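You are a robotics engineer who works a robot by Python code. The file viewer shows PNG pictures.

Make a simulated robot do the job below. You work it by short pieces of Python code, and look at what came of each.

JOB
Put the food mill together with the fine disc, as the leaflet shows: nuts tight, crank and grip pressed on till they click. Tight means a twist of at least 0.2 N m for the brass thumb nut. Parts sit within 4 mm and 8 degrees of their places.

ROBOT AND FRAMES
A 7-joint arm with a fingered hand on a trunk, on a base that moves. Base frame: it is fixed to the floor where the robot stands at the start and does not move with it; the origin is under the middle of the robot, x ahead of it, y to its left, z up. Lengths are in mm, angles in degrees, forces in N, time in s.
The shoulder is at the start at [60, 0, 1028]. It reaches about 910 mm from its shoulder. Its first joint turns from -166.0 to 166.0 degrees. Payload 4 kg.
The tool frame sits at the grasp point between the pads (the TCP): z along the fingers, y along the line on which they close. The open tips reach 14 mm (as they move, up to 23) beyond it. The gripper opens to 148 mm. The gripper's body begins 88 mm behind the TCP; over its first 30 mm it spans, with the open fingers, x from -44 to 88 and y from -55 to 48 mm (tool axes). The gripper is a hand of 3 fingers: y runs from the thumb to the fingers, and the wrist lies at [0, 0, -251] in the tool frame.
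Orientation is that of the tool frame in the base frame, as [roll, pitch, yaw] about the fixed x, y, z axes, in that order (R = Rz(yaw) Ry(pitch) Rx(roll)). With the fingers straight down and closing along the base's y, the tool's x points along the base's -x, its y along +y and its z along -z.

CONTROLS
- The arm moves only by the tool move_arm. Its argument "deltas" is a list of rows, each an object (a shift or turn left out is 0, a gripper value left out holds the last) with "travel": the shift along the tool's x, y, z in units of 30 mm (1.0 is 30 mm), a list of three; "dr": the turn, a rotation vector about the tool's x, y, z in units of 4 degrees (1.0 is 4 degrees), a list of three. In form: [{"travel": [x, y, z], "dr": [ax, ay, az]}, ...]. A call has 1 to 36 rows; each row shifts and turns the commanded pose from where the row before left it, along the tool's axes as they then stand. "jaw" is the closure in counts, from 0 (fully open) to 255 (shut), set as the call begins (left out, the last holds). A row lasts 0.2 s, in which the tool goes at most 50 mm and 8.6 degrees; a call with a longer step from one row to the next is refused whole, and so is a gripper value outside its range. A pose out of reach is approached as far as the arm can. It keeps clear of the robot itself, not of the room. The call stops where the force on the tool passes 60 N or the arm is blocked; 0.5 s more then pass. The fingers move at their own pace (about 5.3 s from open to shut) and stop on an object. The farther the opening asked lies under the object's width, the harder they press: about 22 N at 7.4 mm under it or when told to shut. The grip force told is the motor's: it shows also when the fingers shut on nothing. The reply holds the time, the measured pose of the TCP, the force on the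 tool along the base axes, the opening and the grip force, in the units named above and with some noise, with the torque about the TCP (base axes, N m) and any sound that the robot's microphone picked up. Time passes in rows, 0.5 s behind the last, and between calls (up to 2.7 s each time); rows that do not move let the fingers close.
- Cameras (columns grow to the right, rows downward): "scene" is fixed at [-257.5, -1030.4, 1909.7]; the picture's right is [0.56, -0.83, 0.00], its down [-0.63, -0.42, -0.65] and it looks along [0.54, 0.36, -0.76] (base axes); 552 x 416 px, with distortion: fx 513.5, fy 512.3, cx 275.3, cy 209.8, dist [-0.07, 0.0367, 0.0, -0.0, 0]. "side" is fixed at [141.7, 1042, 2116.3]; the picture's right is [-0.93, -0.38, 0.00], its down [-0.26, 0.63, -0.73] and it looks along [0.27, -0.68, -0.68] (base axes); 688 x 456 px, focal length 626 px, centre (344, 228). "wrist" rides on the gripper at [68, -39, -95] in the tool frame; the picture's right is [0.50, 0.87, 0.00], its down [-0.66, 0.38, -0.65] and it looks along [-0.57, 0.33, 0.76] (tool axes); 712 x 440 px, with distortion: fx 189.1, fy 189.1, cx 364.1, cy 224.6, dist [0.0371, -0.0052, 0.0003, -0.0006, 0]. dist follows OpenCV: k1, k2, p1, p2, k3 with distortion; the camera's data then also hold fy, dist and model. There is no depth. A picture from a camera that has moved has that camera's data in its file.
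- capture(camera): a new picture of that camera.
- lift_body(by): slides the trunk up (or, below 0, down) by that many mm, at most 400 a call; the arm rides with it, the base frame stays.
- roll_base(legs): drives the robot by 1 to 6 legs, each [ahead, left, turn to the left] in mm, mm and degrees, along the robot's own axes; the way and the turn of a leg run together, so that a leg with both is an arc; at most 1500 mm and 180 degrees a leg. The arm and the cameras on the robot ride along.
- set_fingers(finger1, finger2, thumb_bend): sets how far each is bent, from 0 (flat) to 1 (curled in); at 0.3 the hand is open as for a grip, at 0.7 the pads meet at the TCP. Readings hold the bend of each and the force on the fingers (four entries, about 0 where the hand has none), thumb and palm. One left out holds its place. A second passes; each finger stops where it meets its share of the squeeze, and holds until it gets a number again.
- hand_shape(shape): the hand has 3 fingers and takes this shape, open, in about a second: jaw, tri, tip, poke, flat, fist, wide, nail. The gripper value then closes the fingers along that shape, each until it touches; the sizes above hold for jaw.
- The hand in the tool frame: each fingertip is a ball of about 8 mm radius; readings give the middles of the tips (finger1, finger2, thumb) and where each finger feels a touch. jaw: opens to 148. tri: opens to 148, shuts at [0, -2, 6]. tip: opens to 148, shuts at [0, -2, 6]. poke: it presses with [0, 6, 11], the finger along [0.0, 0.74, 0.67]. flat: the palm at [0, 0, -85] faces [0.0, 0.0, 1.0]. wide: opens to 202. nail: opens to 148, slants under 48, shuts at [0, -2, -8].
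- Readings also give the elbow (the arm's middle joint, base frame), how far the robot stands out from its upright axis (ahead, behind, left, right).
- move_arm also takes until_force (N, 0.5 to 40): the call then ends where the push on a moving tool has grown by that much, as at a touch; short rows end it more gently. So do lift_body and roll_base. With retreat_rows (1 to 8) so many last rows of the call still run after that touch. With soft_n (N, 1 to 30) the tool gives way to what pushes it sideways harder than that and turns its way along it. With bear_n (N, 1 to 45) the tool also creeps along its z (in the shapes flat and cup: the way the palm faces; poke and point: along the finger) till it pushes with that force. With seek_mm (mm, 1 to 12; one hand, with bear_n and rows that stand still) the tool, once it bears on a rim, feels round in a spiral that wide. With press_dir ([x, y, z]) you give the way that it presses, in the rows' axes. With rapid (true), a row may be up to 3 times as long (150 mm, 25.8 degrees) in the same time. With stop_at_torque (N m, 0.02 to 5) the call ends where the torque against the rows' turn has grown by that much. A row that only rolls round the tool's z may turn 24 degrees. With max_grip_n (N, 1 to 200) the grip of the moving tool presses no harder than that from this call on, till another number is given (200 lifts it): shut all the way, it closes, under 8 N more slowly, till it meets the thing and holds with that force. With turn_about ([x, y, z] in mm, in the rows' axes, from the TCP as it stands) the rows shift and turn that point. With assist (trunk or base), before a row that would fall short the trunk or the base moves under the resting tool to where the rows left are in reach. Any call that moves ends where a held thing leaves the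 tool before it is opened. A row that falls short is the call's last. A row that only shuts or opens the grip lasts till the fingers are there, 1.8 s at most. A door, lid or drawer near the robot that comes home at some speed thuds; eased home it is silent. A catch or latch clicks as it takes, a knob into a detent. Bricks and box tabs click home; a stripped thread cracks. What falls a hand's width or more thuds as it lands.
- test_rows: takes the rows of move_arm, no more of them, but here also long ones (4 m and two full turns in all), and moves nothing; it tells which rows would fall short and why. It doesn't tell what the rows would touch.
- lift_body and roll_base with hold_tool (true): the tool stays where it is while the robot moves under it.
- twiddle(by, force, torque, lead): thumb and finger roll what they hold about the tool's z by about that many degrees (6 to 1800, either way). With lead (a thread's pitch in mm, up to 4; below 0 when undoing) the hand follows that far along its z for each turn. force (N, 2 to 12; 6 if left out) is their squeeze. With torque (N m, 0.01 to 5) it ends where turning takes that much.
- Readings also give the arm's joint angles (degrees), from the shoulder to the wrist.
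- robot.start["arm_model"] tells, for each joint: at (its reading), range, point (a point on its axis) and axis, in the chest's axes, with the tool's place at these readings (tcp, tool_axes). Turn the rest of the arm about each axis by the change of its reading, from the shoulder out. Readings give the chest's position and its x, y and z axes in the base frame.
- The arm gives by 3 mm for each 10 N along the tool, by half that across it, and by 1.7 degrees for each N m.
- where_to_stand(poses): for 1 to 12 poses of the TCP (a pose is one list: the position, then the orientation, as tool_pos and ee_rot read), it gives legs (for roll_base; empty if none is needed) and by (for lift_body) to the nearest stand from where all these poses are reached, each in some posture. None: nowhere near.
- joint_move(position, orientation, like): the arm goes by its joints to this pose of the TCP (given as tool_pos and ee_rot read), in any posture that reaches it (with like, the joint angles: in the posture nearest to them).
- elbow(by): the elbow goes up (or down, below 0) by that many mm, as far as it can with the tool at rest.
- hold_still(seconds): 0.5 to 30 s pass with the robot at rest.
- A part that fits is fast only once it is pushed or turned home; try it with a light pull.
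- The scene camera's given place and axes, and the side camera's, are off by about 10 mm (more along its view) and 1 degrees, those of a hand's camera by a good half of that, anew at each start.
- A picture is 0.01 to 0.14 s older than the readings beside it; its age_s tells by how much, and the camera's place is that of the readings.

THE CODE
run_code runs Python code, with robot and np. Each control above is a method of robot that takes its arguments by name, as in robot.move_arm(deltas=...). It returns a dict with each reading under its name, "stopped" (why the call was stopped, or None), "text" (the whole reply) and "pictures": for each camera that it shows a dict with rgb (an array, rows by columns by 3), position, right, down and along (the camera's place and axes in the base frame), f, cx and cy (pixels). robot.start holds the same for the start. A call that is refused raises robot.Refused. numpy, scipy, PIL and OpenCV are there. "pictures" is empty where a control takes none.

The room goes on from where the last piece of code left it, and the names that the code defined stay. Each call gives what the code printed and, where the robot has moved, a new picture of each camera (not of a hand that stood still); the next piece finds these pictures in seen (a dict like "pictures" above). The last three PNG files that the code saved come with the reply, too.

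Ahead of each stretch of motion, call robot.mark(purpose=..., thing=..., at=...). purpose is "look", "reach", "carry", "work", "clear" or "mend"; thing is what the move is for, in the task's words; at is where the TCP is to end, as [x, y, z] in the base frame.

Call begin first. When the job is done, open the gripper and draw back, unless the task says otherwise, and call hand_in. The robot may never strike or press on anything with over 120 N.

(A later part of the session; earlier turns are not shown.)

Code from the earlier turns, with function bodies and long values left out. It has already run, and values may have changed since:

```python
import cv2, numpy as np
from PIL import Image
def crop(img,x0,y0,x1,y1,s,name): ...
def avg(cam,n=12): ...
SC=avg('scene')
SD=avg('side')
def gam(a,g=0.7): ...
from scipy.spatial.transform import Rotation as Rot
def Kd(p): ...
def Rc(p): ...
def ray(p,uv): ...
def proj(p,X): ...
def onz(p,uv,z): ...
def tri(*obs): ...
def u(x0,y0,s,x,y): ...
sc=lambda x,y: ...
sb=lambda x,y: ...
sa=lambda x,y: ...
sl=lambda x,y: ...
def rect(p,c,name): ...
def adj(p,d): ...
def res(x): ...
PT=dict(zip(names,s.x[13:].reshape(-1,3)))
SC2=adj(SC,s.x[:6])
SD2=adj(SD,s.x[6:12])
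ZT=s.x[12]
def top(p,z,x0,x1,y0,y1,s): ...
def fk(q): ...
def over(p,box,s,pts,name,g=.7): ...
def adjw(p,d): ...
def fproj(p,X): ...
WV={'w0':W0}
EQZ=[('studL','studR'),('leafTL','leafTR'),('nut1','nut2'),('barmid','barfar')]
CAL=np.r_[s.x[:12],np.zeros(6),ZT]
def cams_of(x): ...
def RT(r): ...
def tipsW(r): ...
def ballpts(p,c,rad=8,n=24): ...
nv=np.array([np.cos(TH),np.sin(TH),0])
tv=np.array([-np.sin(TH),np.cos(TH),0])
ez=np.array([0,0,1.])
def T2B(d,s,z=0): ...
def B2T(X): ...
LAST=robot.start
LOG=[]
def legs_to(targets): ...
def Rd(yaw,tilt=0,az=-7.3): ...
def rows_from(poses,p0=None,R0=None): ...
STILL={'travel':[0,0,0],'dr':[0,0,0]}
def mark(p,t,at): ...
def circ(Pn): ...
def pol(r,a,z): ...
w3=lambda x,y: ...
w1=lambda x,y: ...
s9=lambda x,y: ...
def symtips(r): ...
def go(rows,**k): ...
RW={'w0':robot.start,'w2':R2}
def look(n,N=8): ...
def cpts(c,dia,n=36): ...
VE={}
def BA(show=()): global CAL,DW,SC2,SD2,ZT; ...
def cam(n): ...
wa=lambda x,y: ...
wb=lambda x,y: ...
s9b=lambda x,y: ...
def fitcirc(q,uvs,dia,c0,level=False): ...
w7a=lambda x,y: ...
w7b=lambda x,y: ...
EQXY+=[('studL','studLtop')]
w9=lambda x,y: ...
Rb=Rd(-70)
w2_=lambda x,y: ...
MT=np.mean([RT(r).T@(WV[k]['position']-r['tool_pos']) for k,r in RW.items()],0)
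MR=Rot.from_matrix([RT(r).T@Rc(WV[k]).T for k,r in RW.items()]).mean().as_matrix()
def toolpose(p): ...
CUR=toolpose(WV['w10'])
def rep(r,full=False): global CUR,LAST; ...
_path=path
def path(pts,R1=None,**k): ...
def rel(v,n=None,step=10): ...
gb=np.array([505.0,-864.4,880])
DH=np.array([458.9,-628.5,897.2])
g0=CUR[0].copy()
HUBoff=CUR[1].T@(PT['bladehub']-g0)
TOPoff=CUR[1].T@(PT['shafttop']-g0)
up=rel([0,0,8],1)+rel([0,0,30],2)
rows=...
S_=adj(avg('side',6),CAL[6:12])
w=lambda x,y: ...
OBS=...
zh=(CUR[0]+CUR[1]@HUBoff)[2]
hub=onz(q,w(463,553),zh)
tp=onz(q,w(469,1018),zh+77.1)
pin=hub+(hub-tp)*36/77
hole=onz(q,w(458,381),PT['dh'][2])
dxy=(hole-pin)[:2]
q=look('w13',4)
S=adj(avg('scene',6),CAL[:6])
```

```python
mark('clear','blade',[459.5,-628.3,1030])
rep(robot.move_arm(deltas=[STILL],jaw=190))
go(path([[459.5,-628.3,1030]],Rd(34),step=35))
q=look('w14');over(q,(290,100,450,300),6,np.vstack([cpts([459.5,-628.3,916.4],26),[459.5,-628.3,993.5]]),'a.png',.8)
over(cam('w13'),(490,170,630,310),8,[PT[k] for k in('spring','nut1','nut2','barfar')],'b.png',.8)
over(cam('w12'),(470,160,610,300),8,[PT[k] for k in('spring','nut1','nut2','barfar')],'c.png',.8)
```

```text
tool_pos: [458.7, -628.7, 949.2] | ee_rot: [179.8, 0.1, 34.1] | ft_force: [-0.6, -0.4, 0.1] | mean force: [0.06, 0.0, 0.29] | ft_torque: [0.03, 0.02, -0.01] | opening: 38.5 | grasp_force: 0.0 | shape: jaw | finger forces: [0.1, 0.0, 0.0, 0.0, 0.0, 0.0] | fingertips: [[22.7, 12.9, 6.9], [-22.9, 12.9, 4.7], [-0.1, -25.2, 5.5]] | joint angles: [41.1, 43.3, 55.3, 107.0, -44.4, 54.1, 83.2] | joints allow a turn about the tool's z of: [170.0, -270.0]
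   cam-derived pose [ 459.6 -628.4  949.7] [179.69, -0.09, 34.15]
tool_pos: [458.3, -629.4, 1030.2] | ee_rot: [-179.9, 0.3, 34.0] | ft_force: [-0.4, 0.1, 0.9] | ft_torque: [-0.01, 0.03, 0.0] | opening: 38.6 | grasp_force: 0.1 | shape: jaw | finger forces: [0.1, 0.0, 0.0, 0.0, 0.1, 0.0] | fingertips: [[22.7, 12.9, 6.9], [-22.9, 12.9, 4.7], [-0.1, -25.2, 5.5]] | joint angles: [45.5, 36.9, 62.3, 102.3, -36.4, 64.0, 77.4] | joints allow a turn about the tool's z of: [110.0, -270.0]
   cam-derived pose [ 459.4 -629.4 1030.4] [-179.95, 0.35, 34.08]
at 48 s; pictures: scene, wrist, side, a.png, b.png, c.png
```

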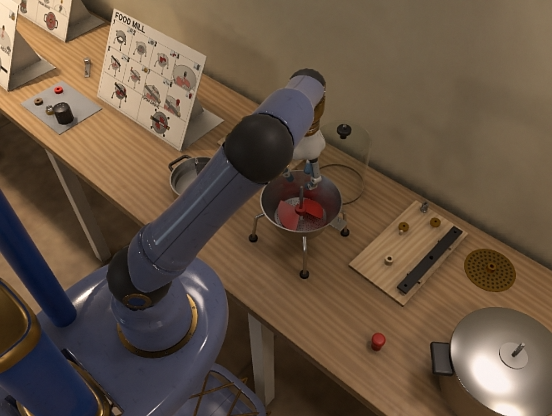

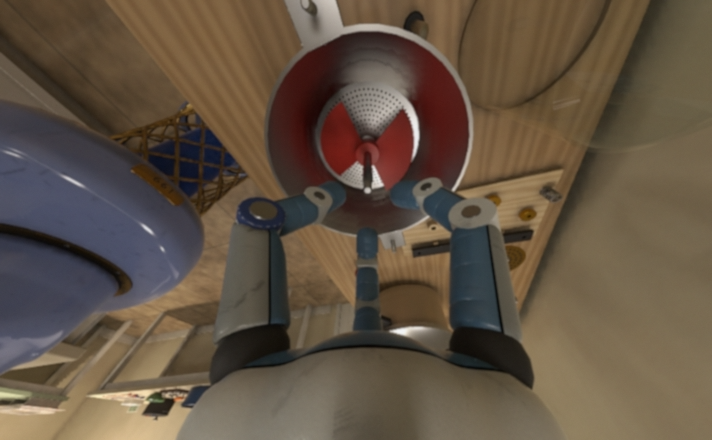

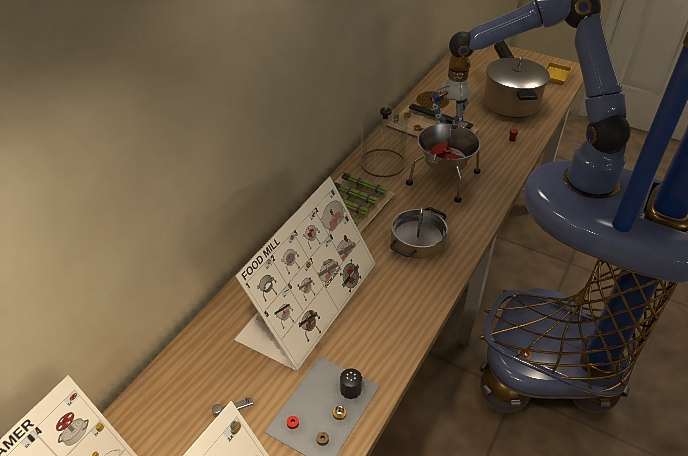

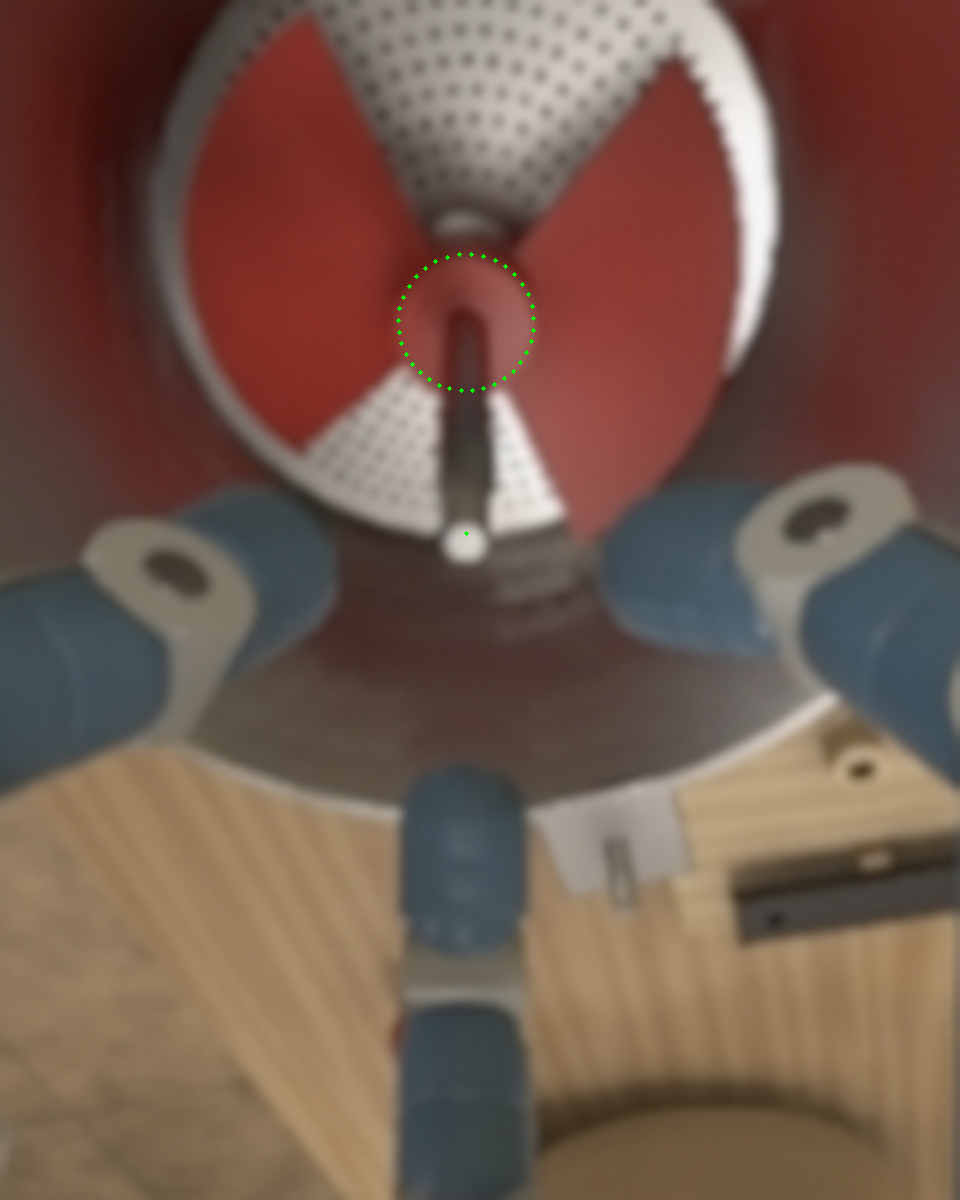

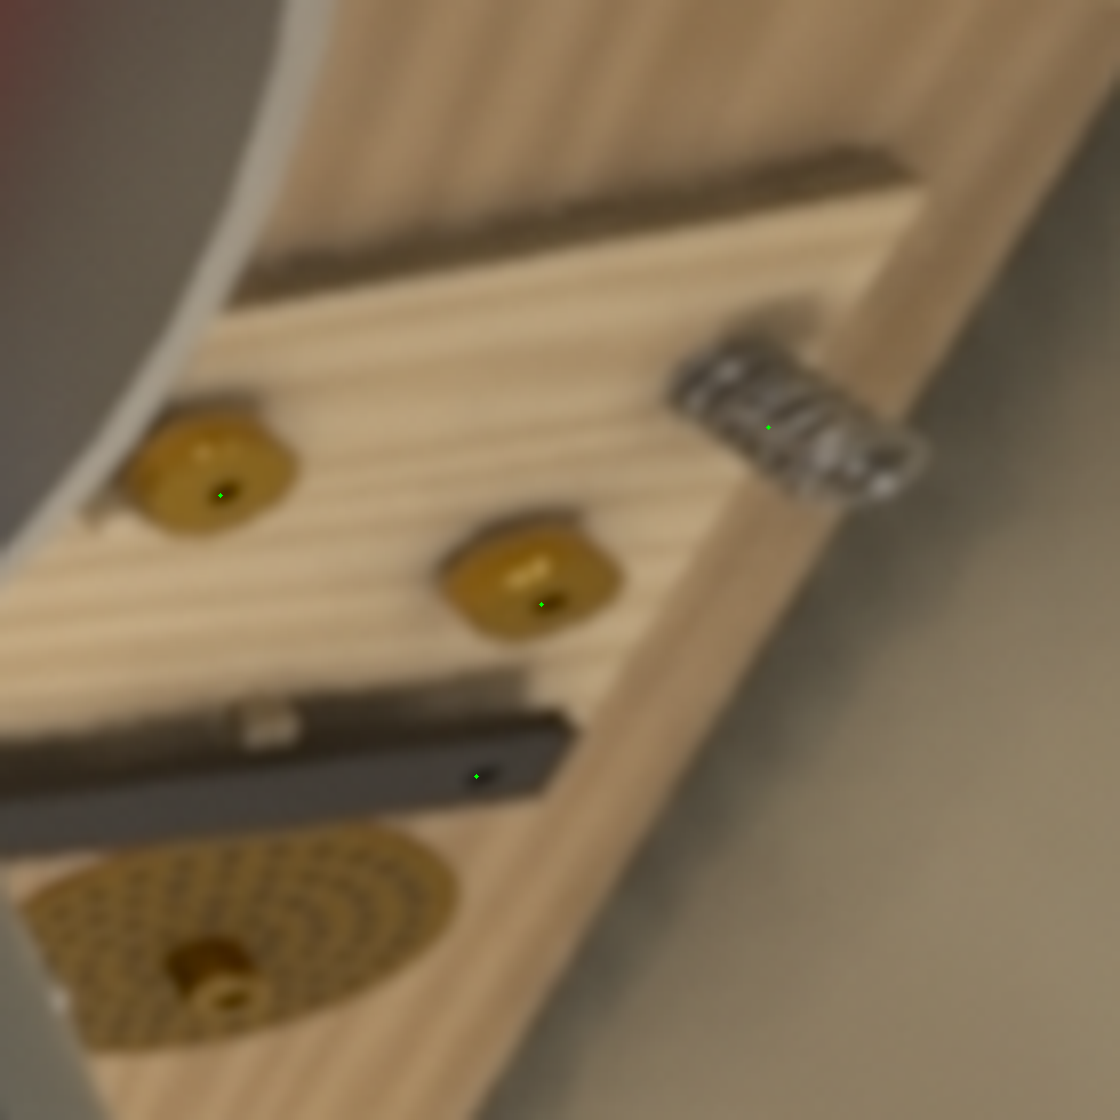

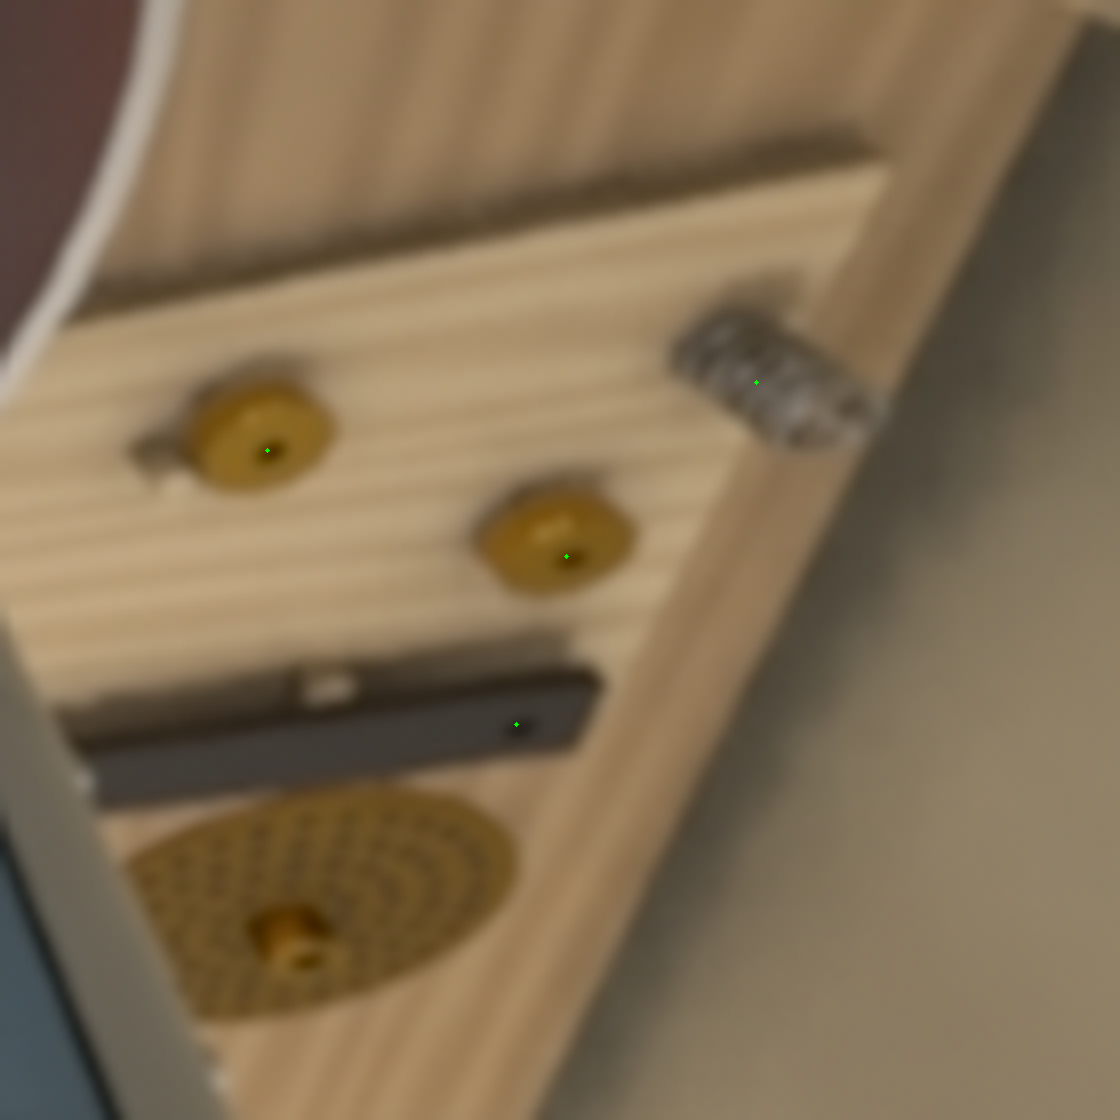

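```python
w13=lambda x,y:u(490,170,8,x,y);w12=lambda x,y:u(470,160,8,x,y)
OBS+=[('nut1','w13',w13(226,492),.5),('nut2','w13',w13(551,601),.5),('barfar','w13',w13(483,776),.5),('nut1','w12',w12(271,450),.5),('nut2','w12',w12(571,557),.5),('barfar','w12',w12(520,727),.5),('spring','w13',w13(795,422),1.2),('spring','w12',w12(778,382),1.2),('studR','w14',w(616,845),.7),('studRtop','w14',w(627,906),.7),('barnear','w14',w(776,919),.5)]
BA(('spring','nut1','nut2','barfar','barmid','barnear','leg2','grip top'))
print('back edge',B2T(onz(cam('w12'),w12(1088,20),ZT)),B2T(onz(cam('w12'),w12(530,1115),ZT)))
print('cooker handle',B2T(tri((SC2,sc(845,1035)),(SD2,sb(885,172)))[0]))
mark('reach','spring',PT['spring']+[0,0,12])
L=legs_to([(T2B(-268,-942),-7.3),(T2B(-140,-942),-7.3)]);print(L)
rep(robot.roll_base(legs=L),True);print(B2T([*LAST['robot x, y, heading'][:2],0]))
```

```text
cost 42.3 [5.57, 4.68, -16.48, -0.57, 1.01, -0.63, 2.51, -3.0, -9.59, -0.34, 0.23, 0.21, -1.52, 2.58, -11.47, -0.24, -0.49, -0.06, 800.62]
spring [ 711.5 -872.6  829.2] [ 522.  -775.1  829.2]
nut1 [ 622.2 -851.8  826.4] [ 430.8 -765.9  826.4]
nut2 [ 682.3 -916.4  826.4] [ 498.6 -822.3  826.4]
barfar [ 674.  -973.4  830.5] [ 497.6 -879.9  830.5]
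barmid [ 564.3 -952.2  830.5] [ 386.1 -872.8  830.5]
barnear [ 454.7 -931.5  830.4] [ 274.8 -866.2  830.4]
leg2 [ 247.9 -643.9    0.1] [  33.1 -607.2    0.1]
grip top [ 289.1 -940.1  838.8] [ 111.6 -895.7  838.8]
back edge [ 576.3 -725.5  800.6] [  574.1 -1171.5   800.6]
cooker handle [  120.3 -1028.2   916.2]
[[1.0061843274689248, -382.12629604034737, 0.5], [128.0, 0.0, 0.0]]
clock: 52.5 | tool_pos: [536.0, -1024.9, 1028.5] | ee_rot: [-180.0, 0.4, 34.2] | ft_force: [-0.2, 0.2, -0.1] | ft_torque: [-0.02, 0.01, 0.01] | opening: 38.6 | grasp_force: 0.1 | shape: jaw | bend: [0.6, 0.6, 0.6] | finger forces: [0.1, 0.0, 0.0, 0.1, 0.1, 0.0] | fingertips: [[22.7, 12.9, 6.9], [-22.9, 12.9, 4.7], [-0.1, -25.2, 5.5]] | joint angles: [45.5, 36.9, 62.3, 102.2, -36.4, 64.1, 77.4] | elbow: [245.2, -1113.1, 1395.0] | trunk travel left (down, up): [-573.0, 17.0] | robot x, y, heading: [29.7, -955.9, -7.7] | stands out: [576.0, 315.0, 301.0, 305.0] | chest position: [32.6, -954.3, 1138.9] | chest axes: [[0.9912, -0.1327, -0.0005], [0.1327, 0.9912, -0.0001], [0.0005, 0.0, 1.0]]
   cam-derived pose [  537.2 -1025.   1030.7] [-179.94, 0.43, 34.16]
[-143.7 -944.4    0. ]
at 52 s; pictures: scene, wrist, side
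```

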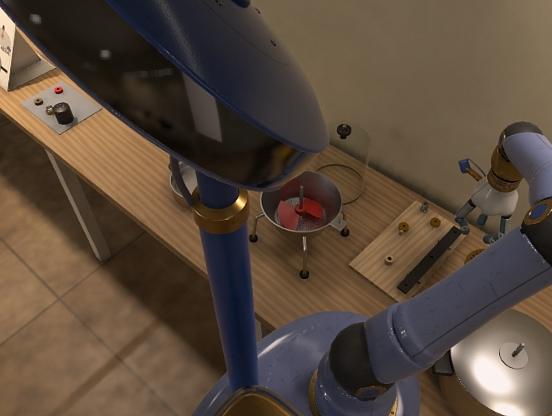

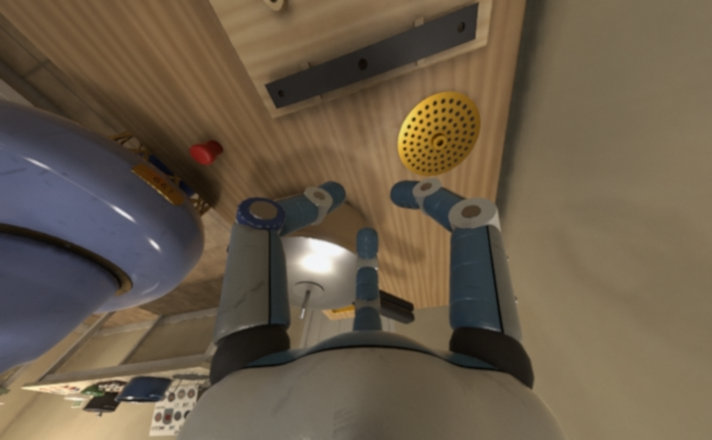

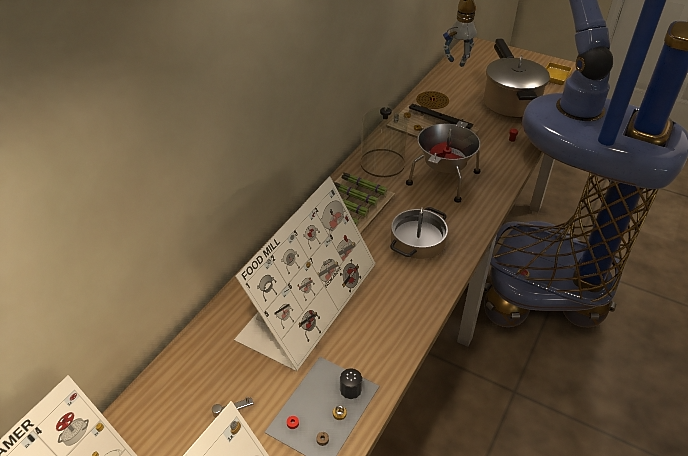

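```python
q=look('w15')
print('skirting',[B2T(onz(cam('w0'),u(0,90,4,*a),0)) for a in[(320,5),(720,215),(1190,480)]])
S=avg('scene',6);S_=avg('side',6)
a=np.hstack([gam(SC['rgb'])[300:416,400:552],gam(S['rgb'])[300:416,400:552]]);b=np.hstack([gam(SD['rgb'])[30:146,450:602],gam(S_['rgb'])[30:146,450:602]])
Image.fromarray(np.vstack([a,b]).astype(np.uint8)).resize((304*4,232*4),Image.LANCZOS).save('a.png')
def wallimg(p,d):
    ss,zz=np.meshgrid(np.arange(-1250,-850,2.),np.arange(1060,860,-2.));X=nv*(294.6+d)+ss.reshape(-1,1)*tv+zz.reshape(-1,1)*ez
    uv=proj(p,X).reshape(*ss.shape,2).astype(np.float32);g=np.asarray(p['rgb']).mean(2).astype(np.float32)
    im=cv2.remap(g,uv[...,0],uv[...,1],cv2.INTER_LINEAR,borderMode=cv2.BORDER_REPLICATE);ok=(uv[...,0]>535)&(uv[...,0]<700)&(uv[...,1]>5)&(uv[...,1]<380)
    return cv2.GaussianBlur(im,(0,0),2)-cv2.GaussianBlur(im,(0,0),7),cv2.erode(ok.astype(np.uint8),np.ones((15,15)))>0
for d in range(560,640,8):
    A,m=wallimg(q,d);B,m2=wallimg(cam('w13'),d);m&=m2;print(d,m.sum(),round(np.corrcoef(A[m],B[m])[0,1],2),end='; ')
over(q,(150,0,540,240),3,[PT[k] for k in('barfar','barmid','barnear','grip top','brassdisc')],'b.png')
```

```text
skirting [array([  581.2, -1406.5,     0. ]), array([ 580.7, -969.8,    0. ]), array([ 622.1, -166. ,    0. ])]
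560 2248 0.09; 568 2924 0.13; 576 3549 0.26; 584 4131 0.36; 592 4662 0.37; 600 5142 0.28; 608 5566 0.18; 616 5835 0.14; 624 5947 0.1; 632 5852 0.02;
at 52 s; pictures: a.png, b.png
```

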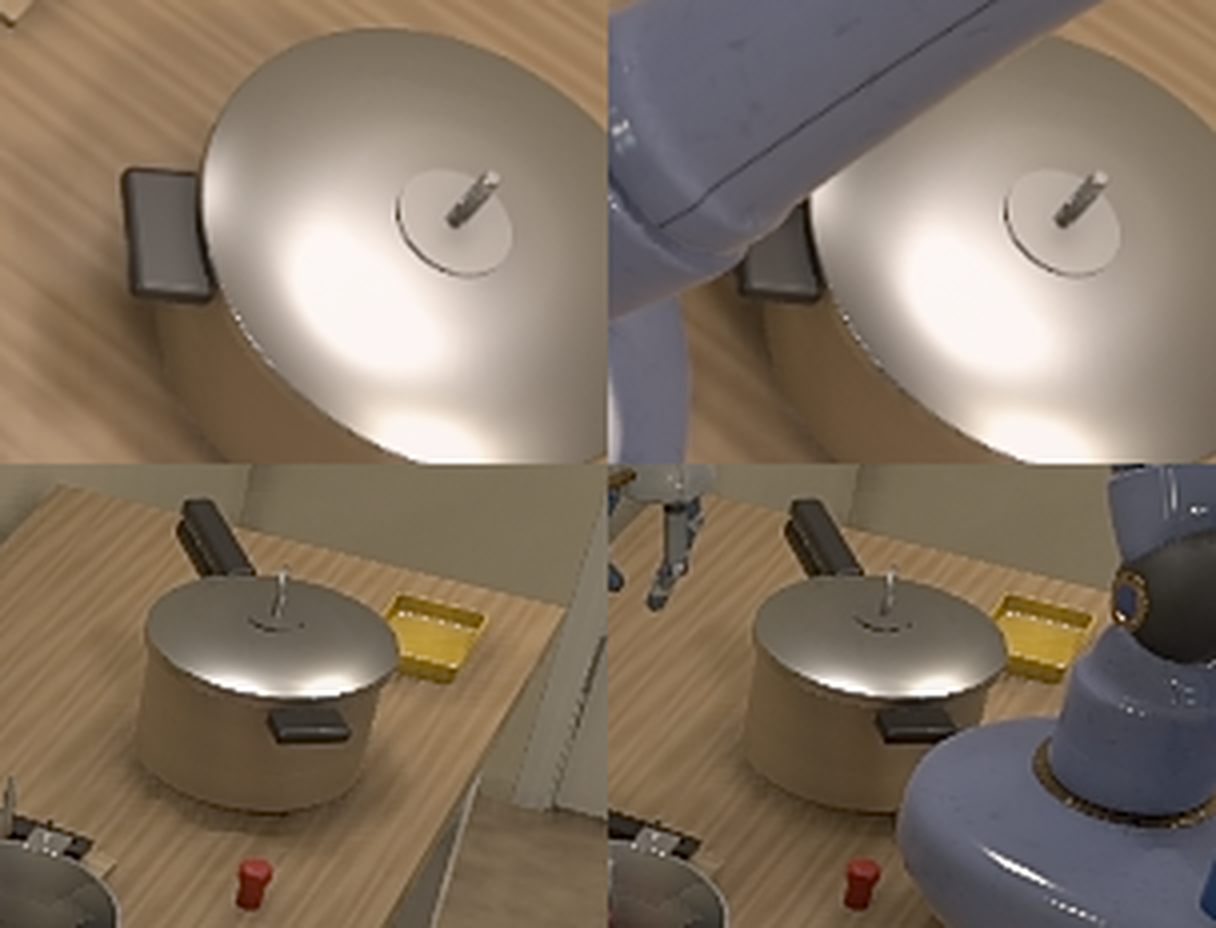

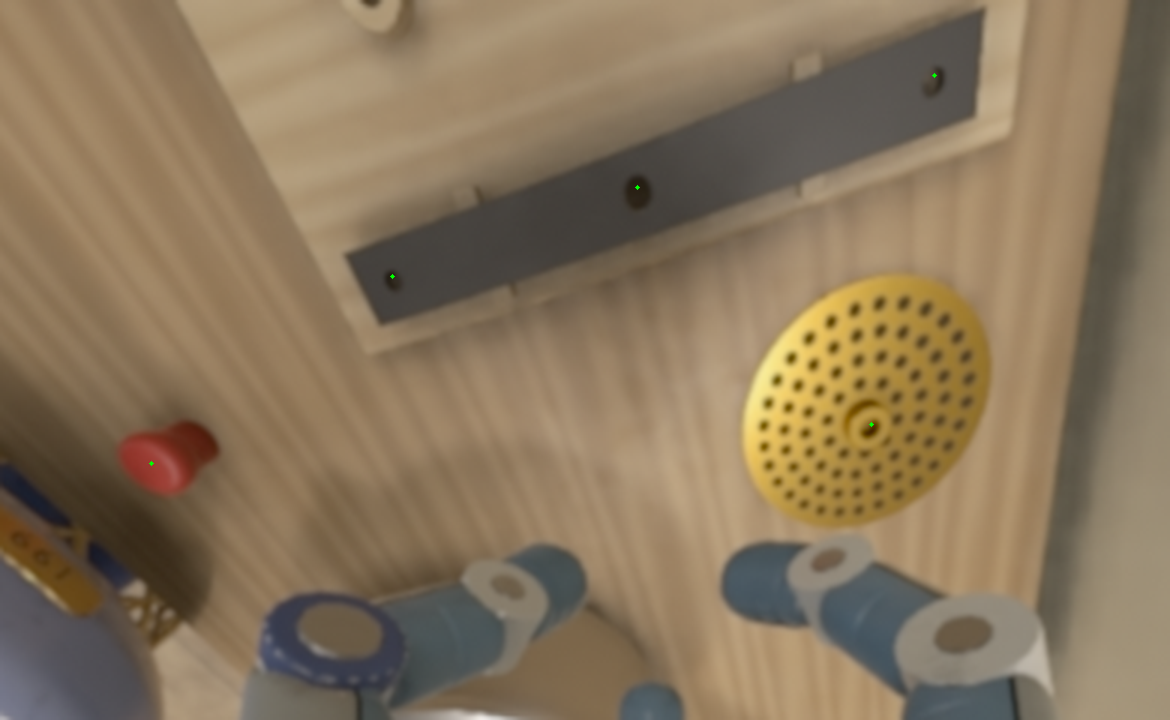

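```python
w15=lambda x,y:u(150,0,3,x,y)
OBS+=[('barnear','w15',w15(393,280),.5),('barmid','w15',w15(638,191),.5),('barfar','w15',w15(933,80),.5),('brassdisc','w15',w15(870,427),.5)]
Rs=Rd(82.7);sp=PT['spring'].copy()
go(path([[sp[0]-25,sp[1]-5,940],[sp[0],sp[1],872]],Rs,step=35,rspan=(0,.6)))
q=look('w16');over(q,(290,100,450,300),6,np.vstack([cpts([*sp[:2],847],19),cpts([*sp[:2],810],19)]),'a.png',.8)
crop(gam(q['rgb']),0,0,712,440,2,'b.png')
```

```text
tool_pos: [710.3, -871.7, 871.2] | ee_rot: [179.9, 0.1, 82.6] | ft_force: [-0.1, -0.3, -0.7] | ft_torque: [0.01, 0.01, -0.02] | opening: 38.6 | grasp_force: 0.1 | shape: jaw | finger forces: [0.0, 0.0, 0.0, 0.1, 0.1, 0.0] | fingertips: [[22.7, 12.9, 6.9], [-22.9, 12.9, 4.7], [-0.1, -25.2, 5.5]] | joint angles: [4.6, 75.9, 54.3, 52.3, -55.8, 72.4, 37.6] | joints allow a turn about the tool's z of: [140.0, -210.0]
   cam-derived pose [ 710.9 -871.9  870.1] [179.88, 0.02, 82.5]
at 56 s; pictures: scene, wrist, side, a.png, b.png
```

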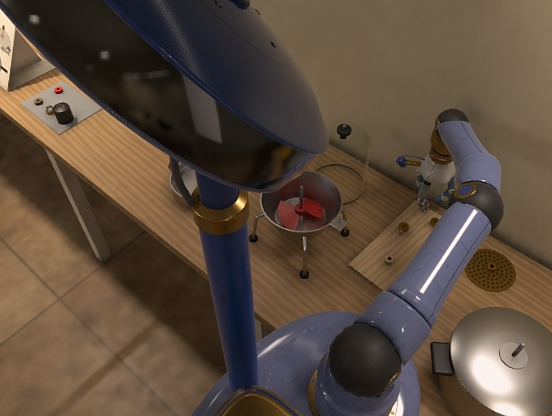

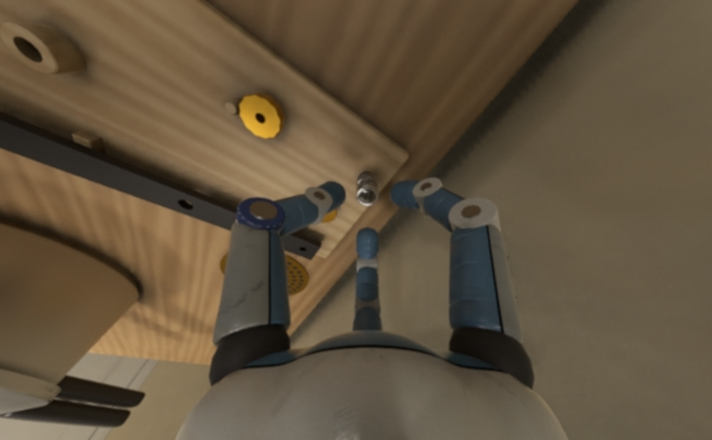

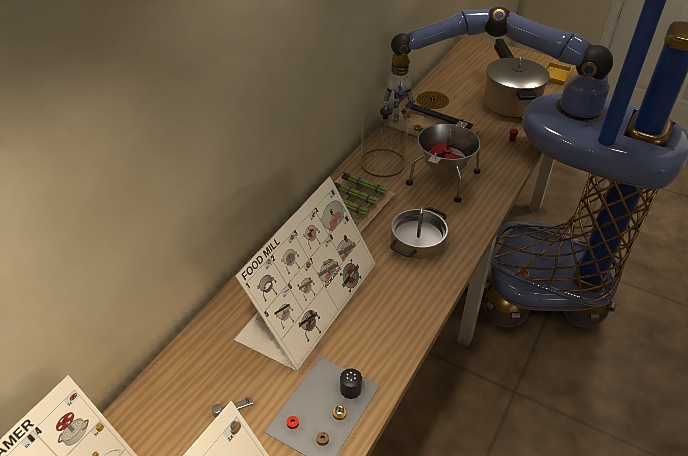

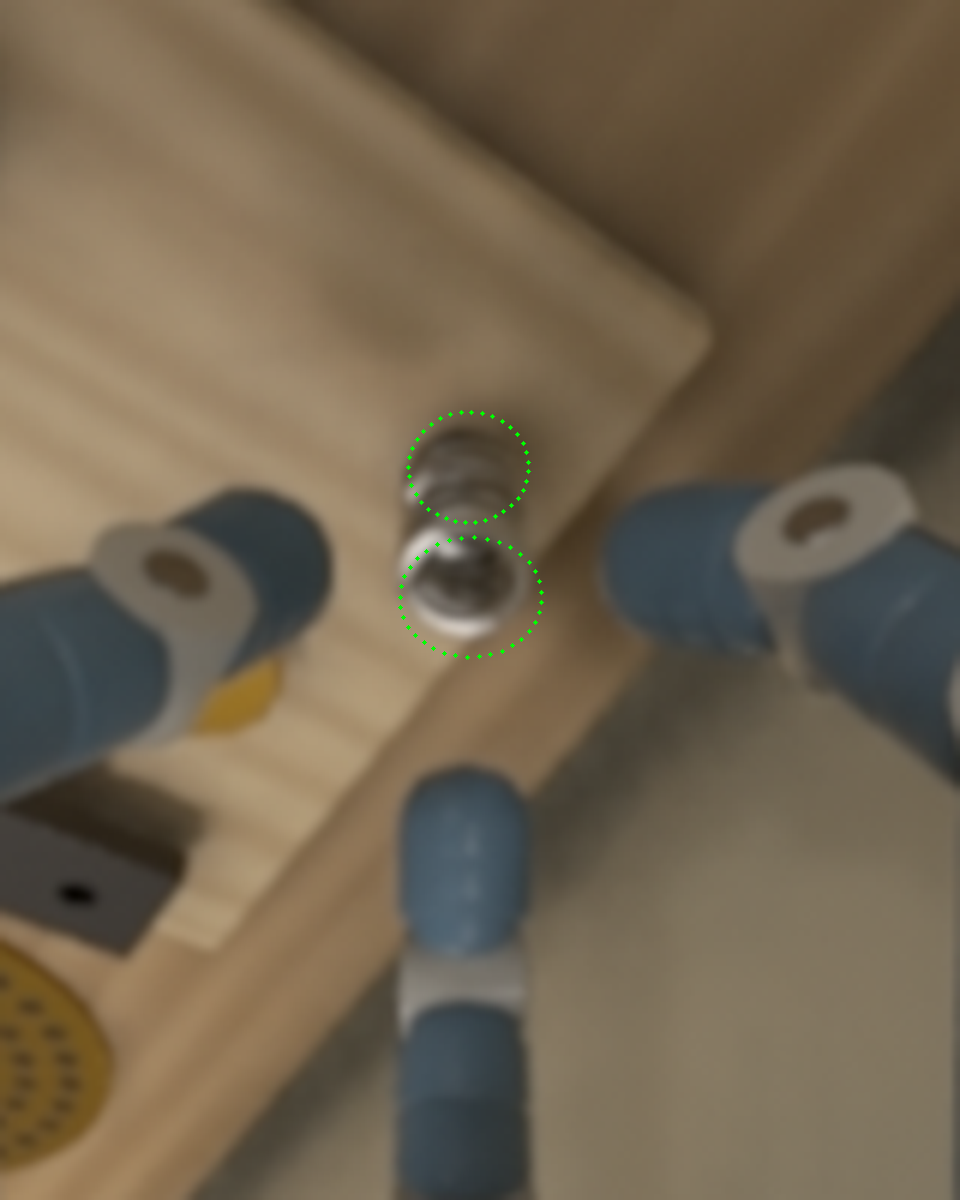

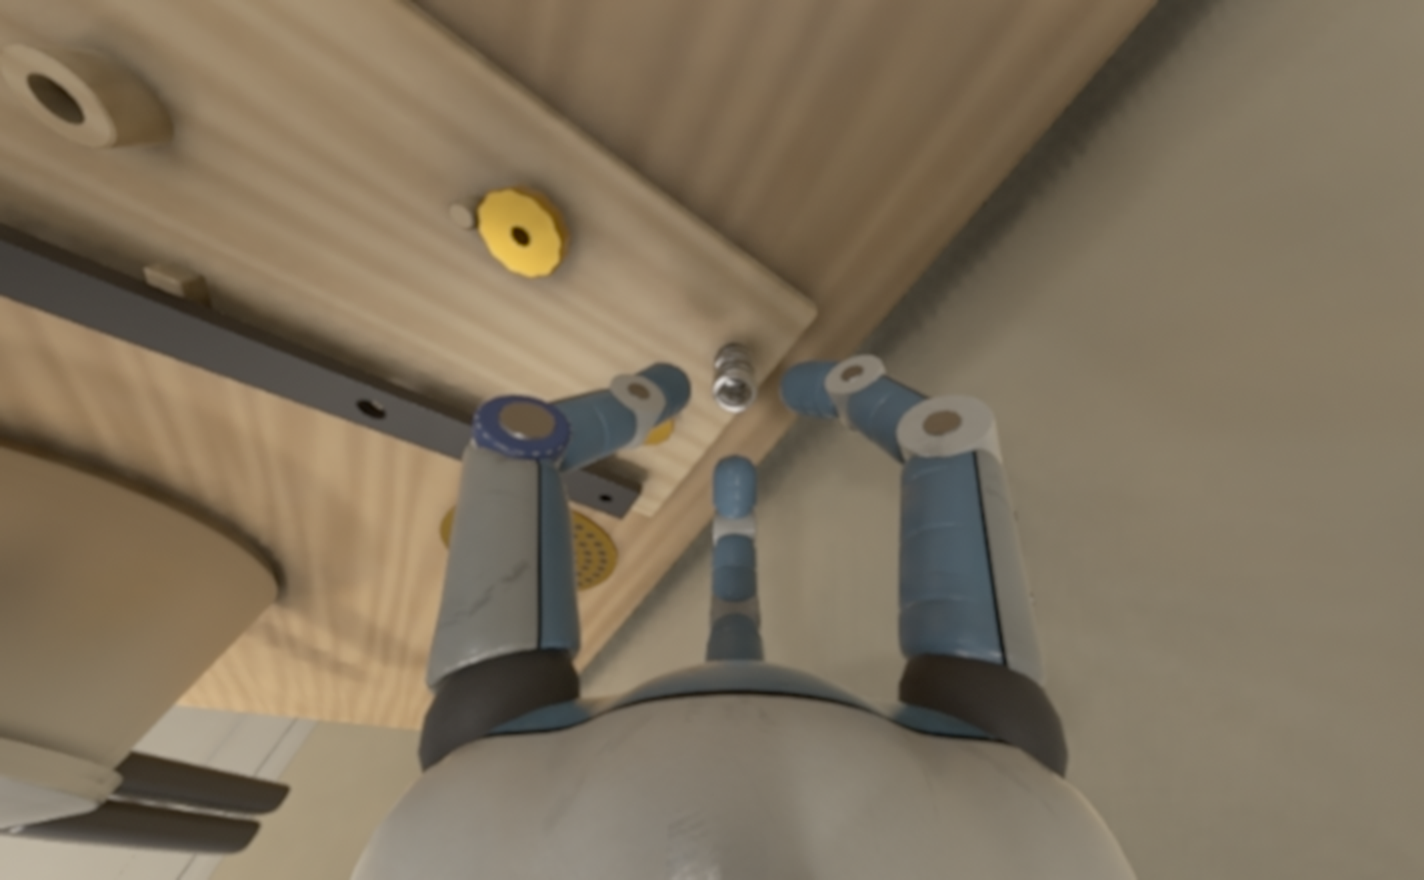

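```python
OBS+=[('barfar','w16',w(76,894),.5),('barmid','w16',w2_(371,408),.6),('nut1','w16',w2_(520,236),.6),('sptop','w16',w(464,582),.5),('sptop','w13',w13(868,464),1),('sptop','w12',w12(832,414),1),('spbot','w16',w(463,478),1),('spbot','w13',w13(722,378),1)]
EQXY.append(('sptop','spbot'))
BA(('sptop','spbot','nut1','barmid','w15','w16'))
sp=PT['sptop']-np.r_[VE['w16'][:2],0];gs=np.array([*sp[:2],838.])
go(path([gs],Rs,step=15),jaw=205)
mark('work','spring',gs)
rep(robot.move_arm(deltas=[STILL],jaw=255,max_grip_n=10))
q=look('w17');over(q,(310,130,430,290),7,np.vstack([cpts(PT['sptop'],17.5),cpts(PT['spbot'],17.5)]),'a.png',.8)
```

```text
cost 45.7 [5.21, 4.57, -15.62, -0.57, 1.05, -0.66, 3.08, -2.99, -9.44, -0.33, 0.25, 0.2, -1.29, 2.6, -11.48, -0.24, -0.54, -0.05, 800.5]
sptop [ 711.7 -873.1  842.7] [ 522.3 -775.6  842.7]
spbot [ 711.7 -873.1  813.7] [ 522.2 -775.6  813.7]
nut1 [ 622.  -852.4  826. ] [ 430.7 -766.4  826. ]
barmid [ 564.1 -952.7  829.9] [ 386.  -873.3  829.9]
w15 [-0.01, 0.45, -0.09, 0.03, -0.0, 0.01]
w16 [0.61, 0.26, 0.87, -0.03, 0.01, 0.04]
tool_pos: [709.8, -874.1, 837.6] | ee_rot: [179.8, 0.0, 83.0] | ft_force: [-1.1, 0.0, -0.9] | ft_torque: [0.02, -0.02, -0.01] | opening: 29.7 | grasp_force: 0.0 | shape: jaw | finger forces: [0.0, 0.0, 0.0, 0.1, 0.0, 0.0] | fingertips: [[16.7, 10.7, 3.7], [-15.8, 8.1, 3.8], [-0.5, -20.7, 5.3]] | joint angles: [4.1, 78.7, 52.7, 51.7, -56.3, 69.7, 36.9] | joints allow a turn about the tool's z of: [140.0, -210.0]
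   cam-derived pose [ 710.6 -872.9  838.4] [179.86, -0.03, 82.95]
tool_pos: [709.9, -874.1, 837.6] | ee_rot: [179.8, 0.0, 83.0] | ft_force: [0.0, 0.2, 0.6] | mean force: [-0.19, -0.13, 0.24] | ft_torque: [-0.02, -0.01, 0.0] | opening: 15.5 | grasp_force: 6.7 | shape: jaw | finger forces: [6.0, 5.5, 0.0, 0.0, 5.1, 0.1] | fingertips: [[13.4, 6.7, 6.2], [-11.8, 5.5, 4.8], [-0.4, -15.1, 4.9]] | touch: [[8.5, 3.9, 6.1], [-7.0, 5.5, 6.7], [0.9, -9.5, 5.4]] | joint angles: [4.1, 78.7, 52.7, 51.7, -56.3, 69.6, 37.0] | joints allow a turn about the tool's z of: [140.0, -210.0]
   cam-derived pose [ 710.7 -872.8  838.4] [179.83, -0.03, 82.96]
at 58 s; pictures: scene, wrist, side, a.png
```

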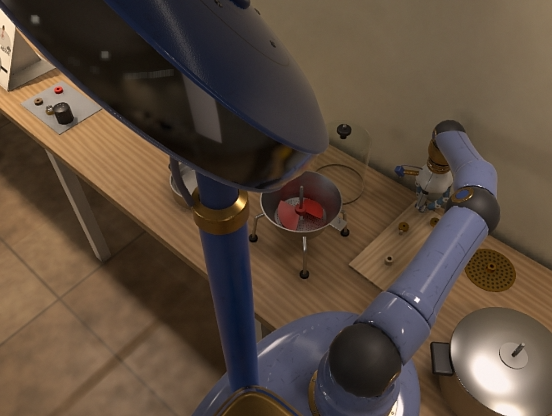

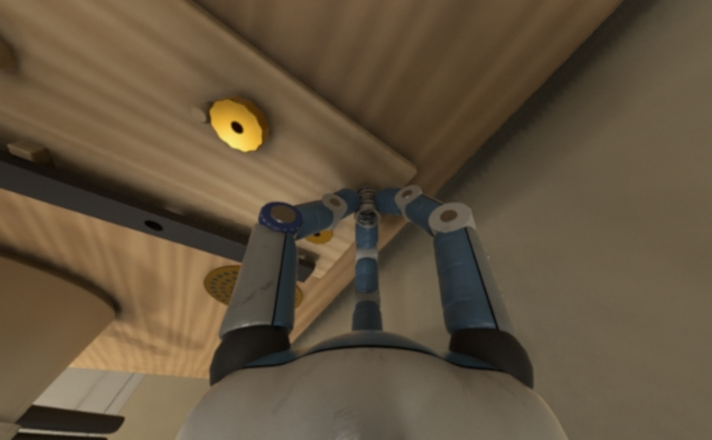

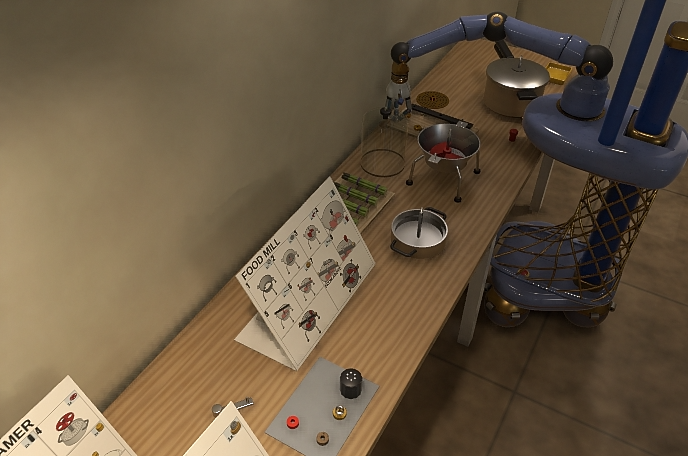

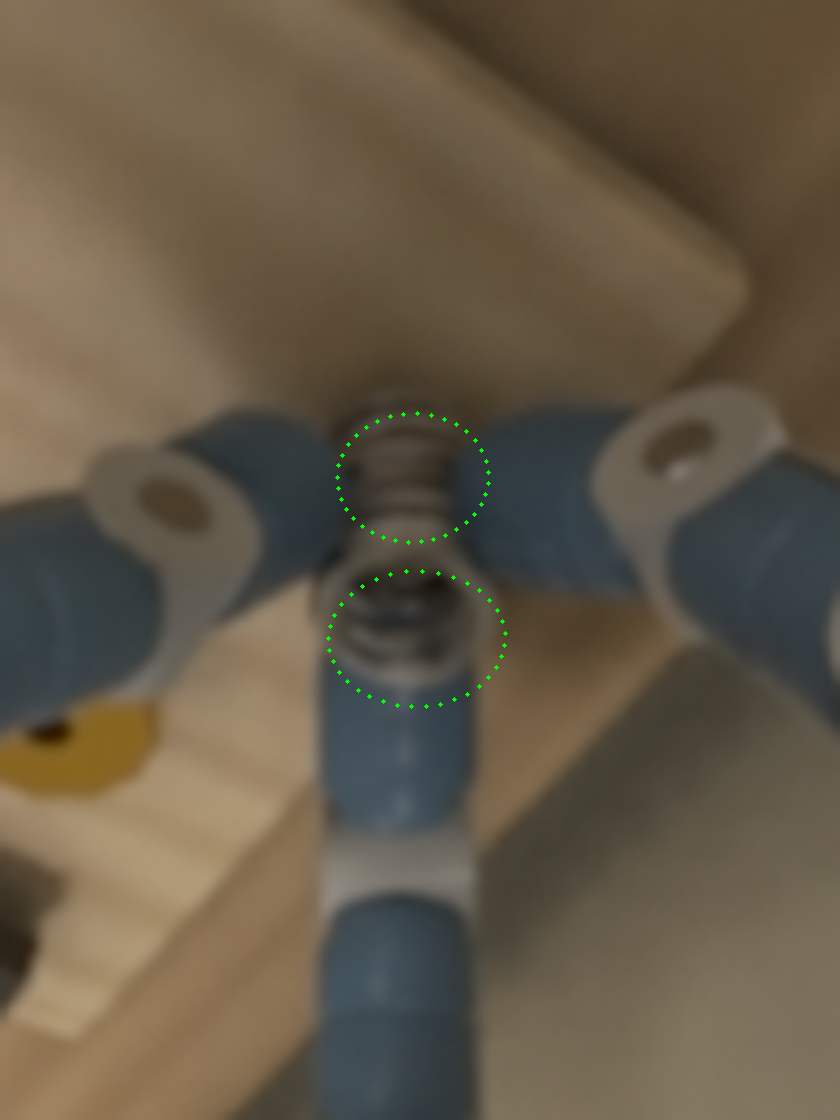

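```python
ST=np.array([459.2,-629.0,993.5]);mark('carry','spring',[*ST[:2],945])
go(path([CUR[0]+[0,0,45],T2B(440,-760,980),[*ST[:2],1062],[*ST[:2],1031]],Rs,step=38,blend=40))
q=look('w18');over(q,(310,130,430,290),7,np.vstack([ST,cpts([459.5,-628.3,916.4],26)]),'a.png',.8)
S=adj(avg('scene',8),CAL[:6]);over(S,(270,150,335,225),14,np.vstack([ST,CUR[0],CUR[0]-[0,0,27]]),'b.png')
S_=adj(avg('side',8),CAL[6:12]);over(S_,(420,100,485,170),14,np.vstack([ST,CUR[0],CUR[0]-[0,0,27]]),'c.png')
```

```text
tool_pos: [458.7, -628.9, 1032.0] | ee_rot: [-179.8, -0.2, 82.5] | ft_force: [0.4, -0.4, 0.1] | ft_torque: [0.01, 0.01, 0.03] | opening: 16.3 | grasp_force: 10.4 | shape: jaw | finger forces: [9.8, 7.8, 0.1, 0.0, 7.7, 0.0] | fingertips: [[13.4, 6.7, 6.2], [-11.9, 7.0, 4.7], [-0.4, -15.1, 4.9]] | touch: [[8.8, 4.1, 5.6], [-6.1, 5.0, 5.1], [2.1, -10.6, 5.0]] | joint angles: [-8.1, 47.2, 66.1, 90.6, -44.6, 72.2, 81.6] | joints allow a turn about the tool's z of: [120.0, -270.0]
   cam-derived pose [ 458.9 -628.5 1032.5] [-179.83, -0.13, 82.51]
at 61 s; pictures: scene, wrist, side, a.png, b.png, c.png
```

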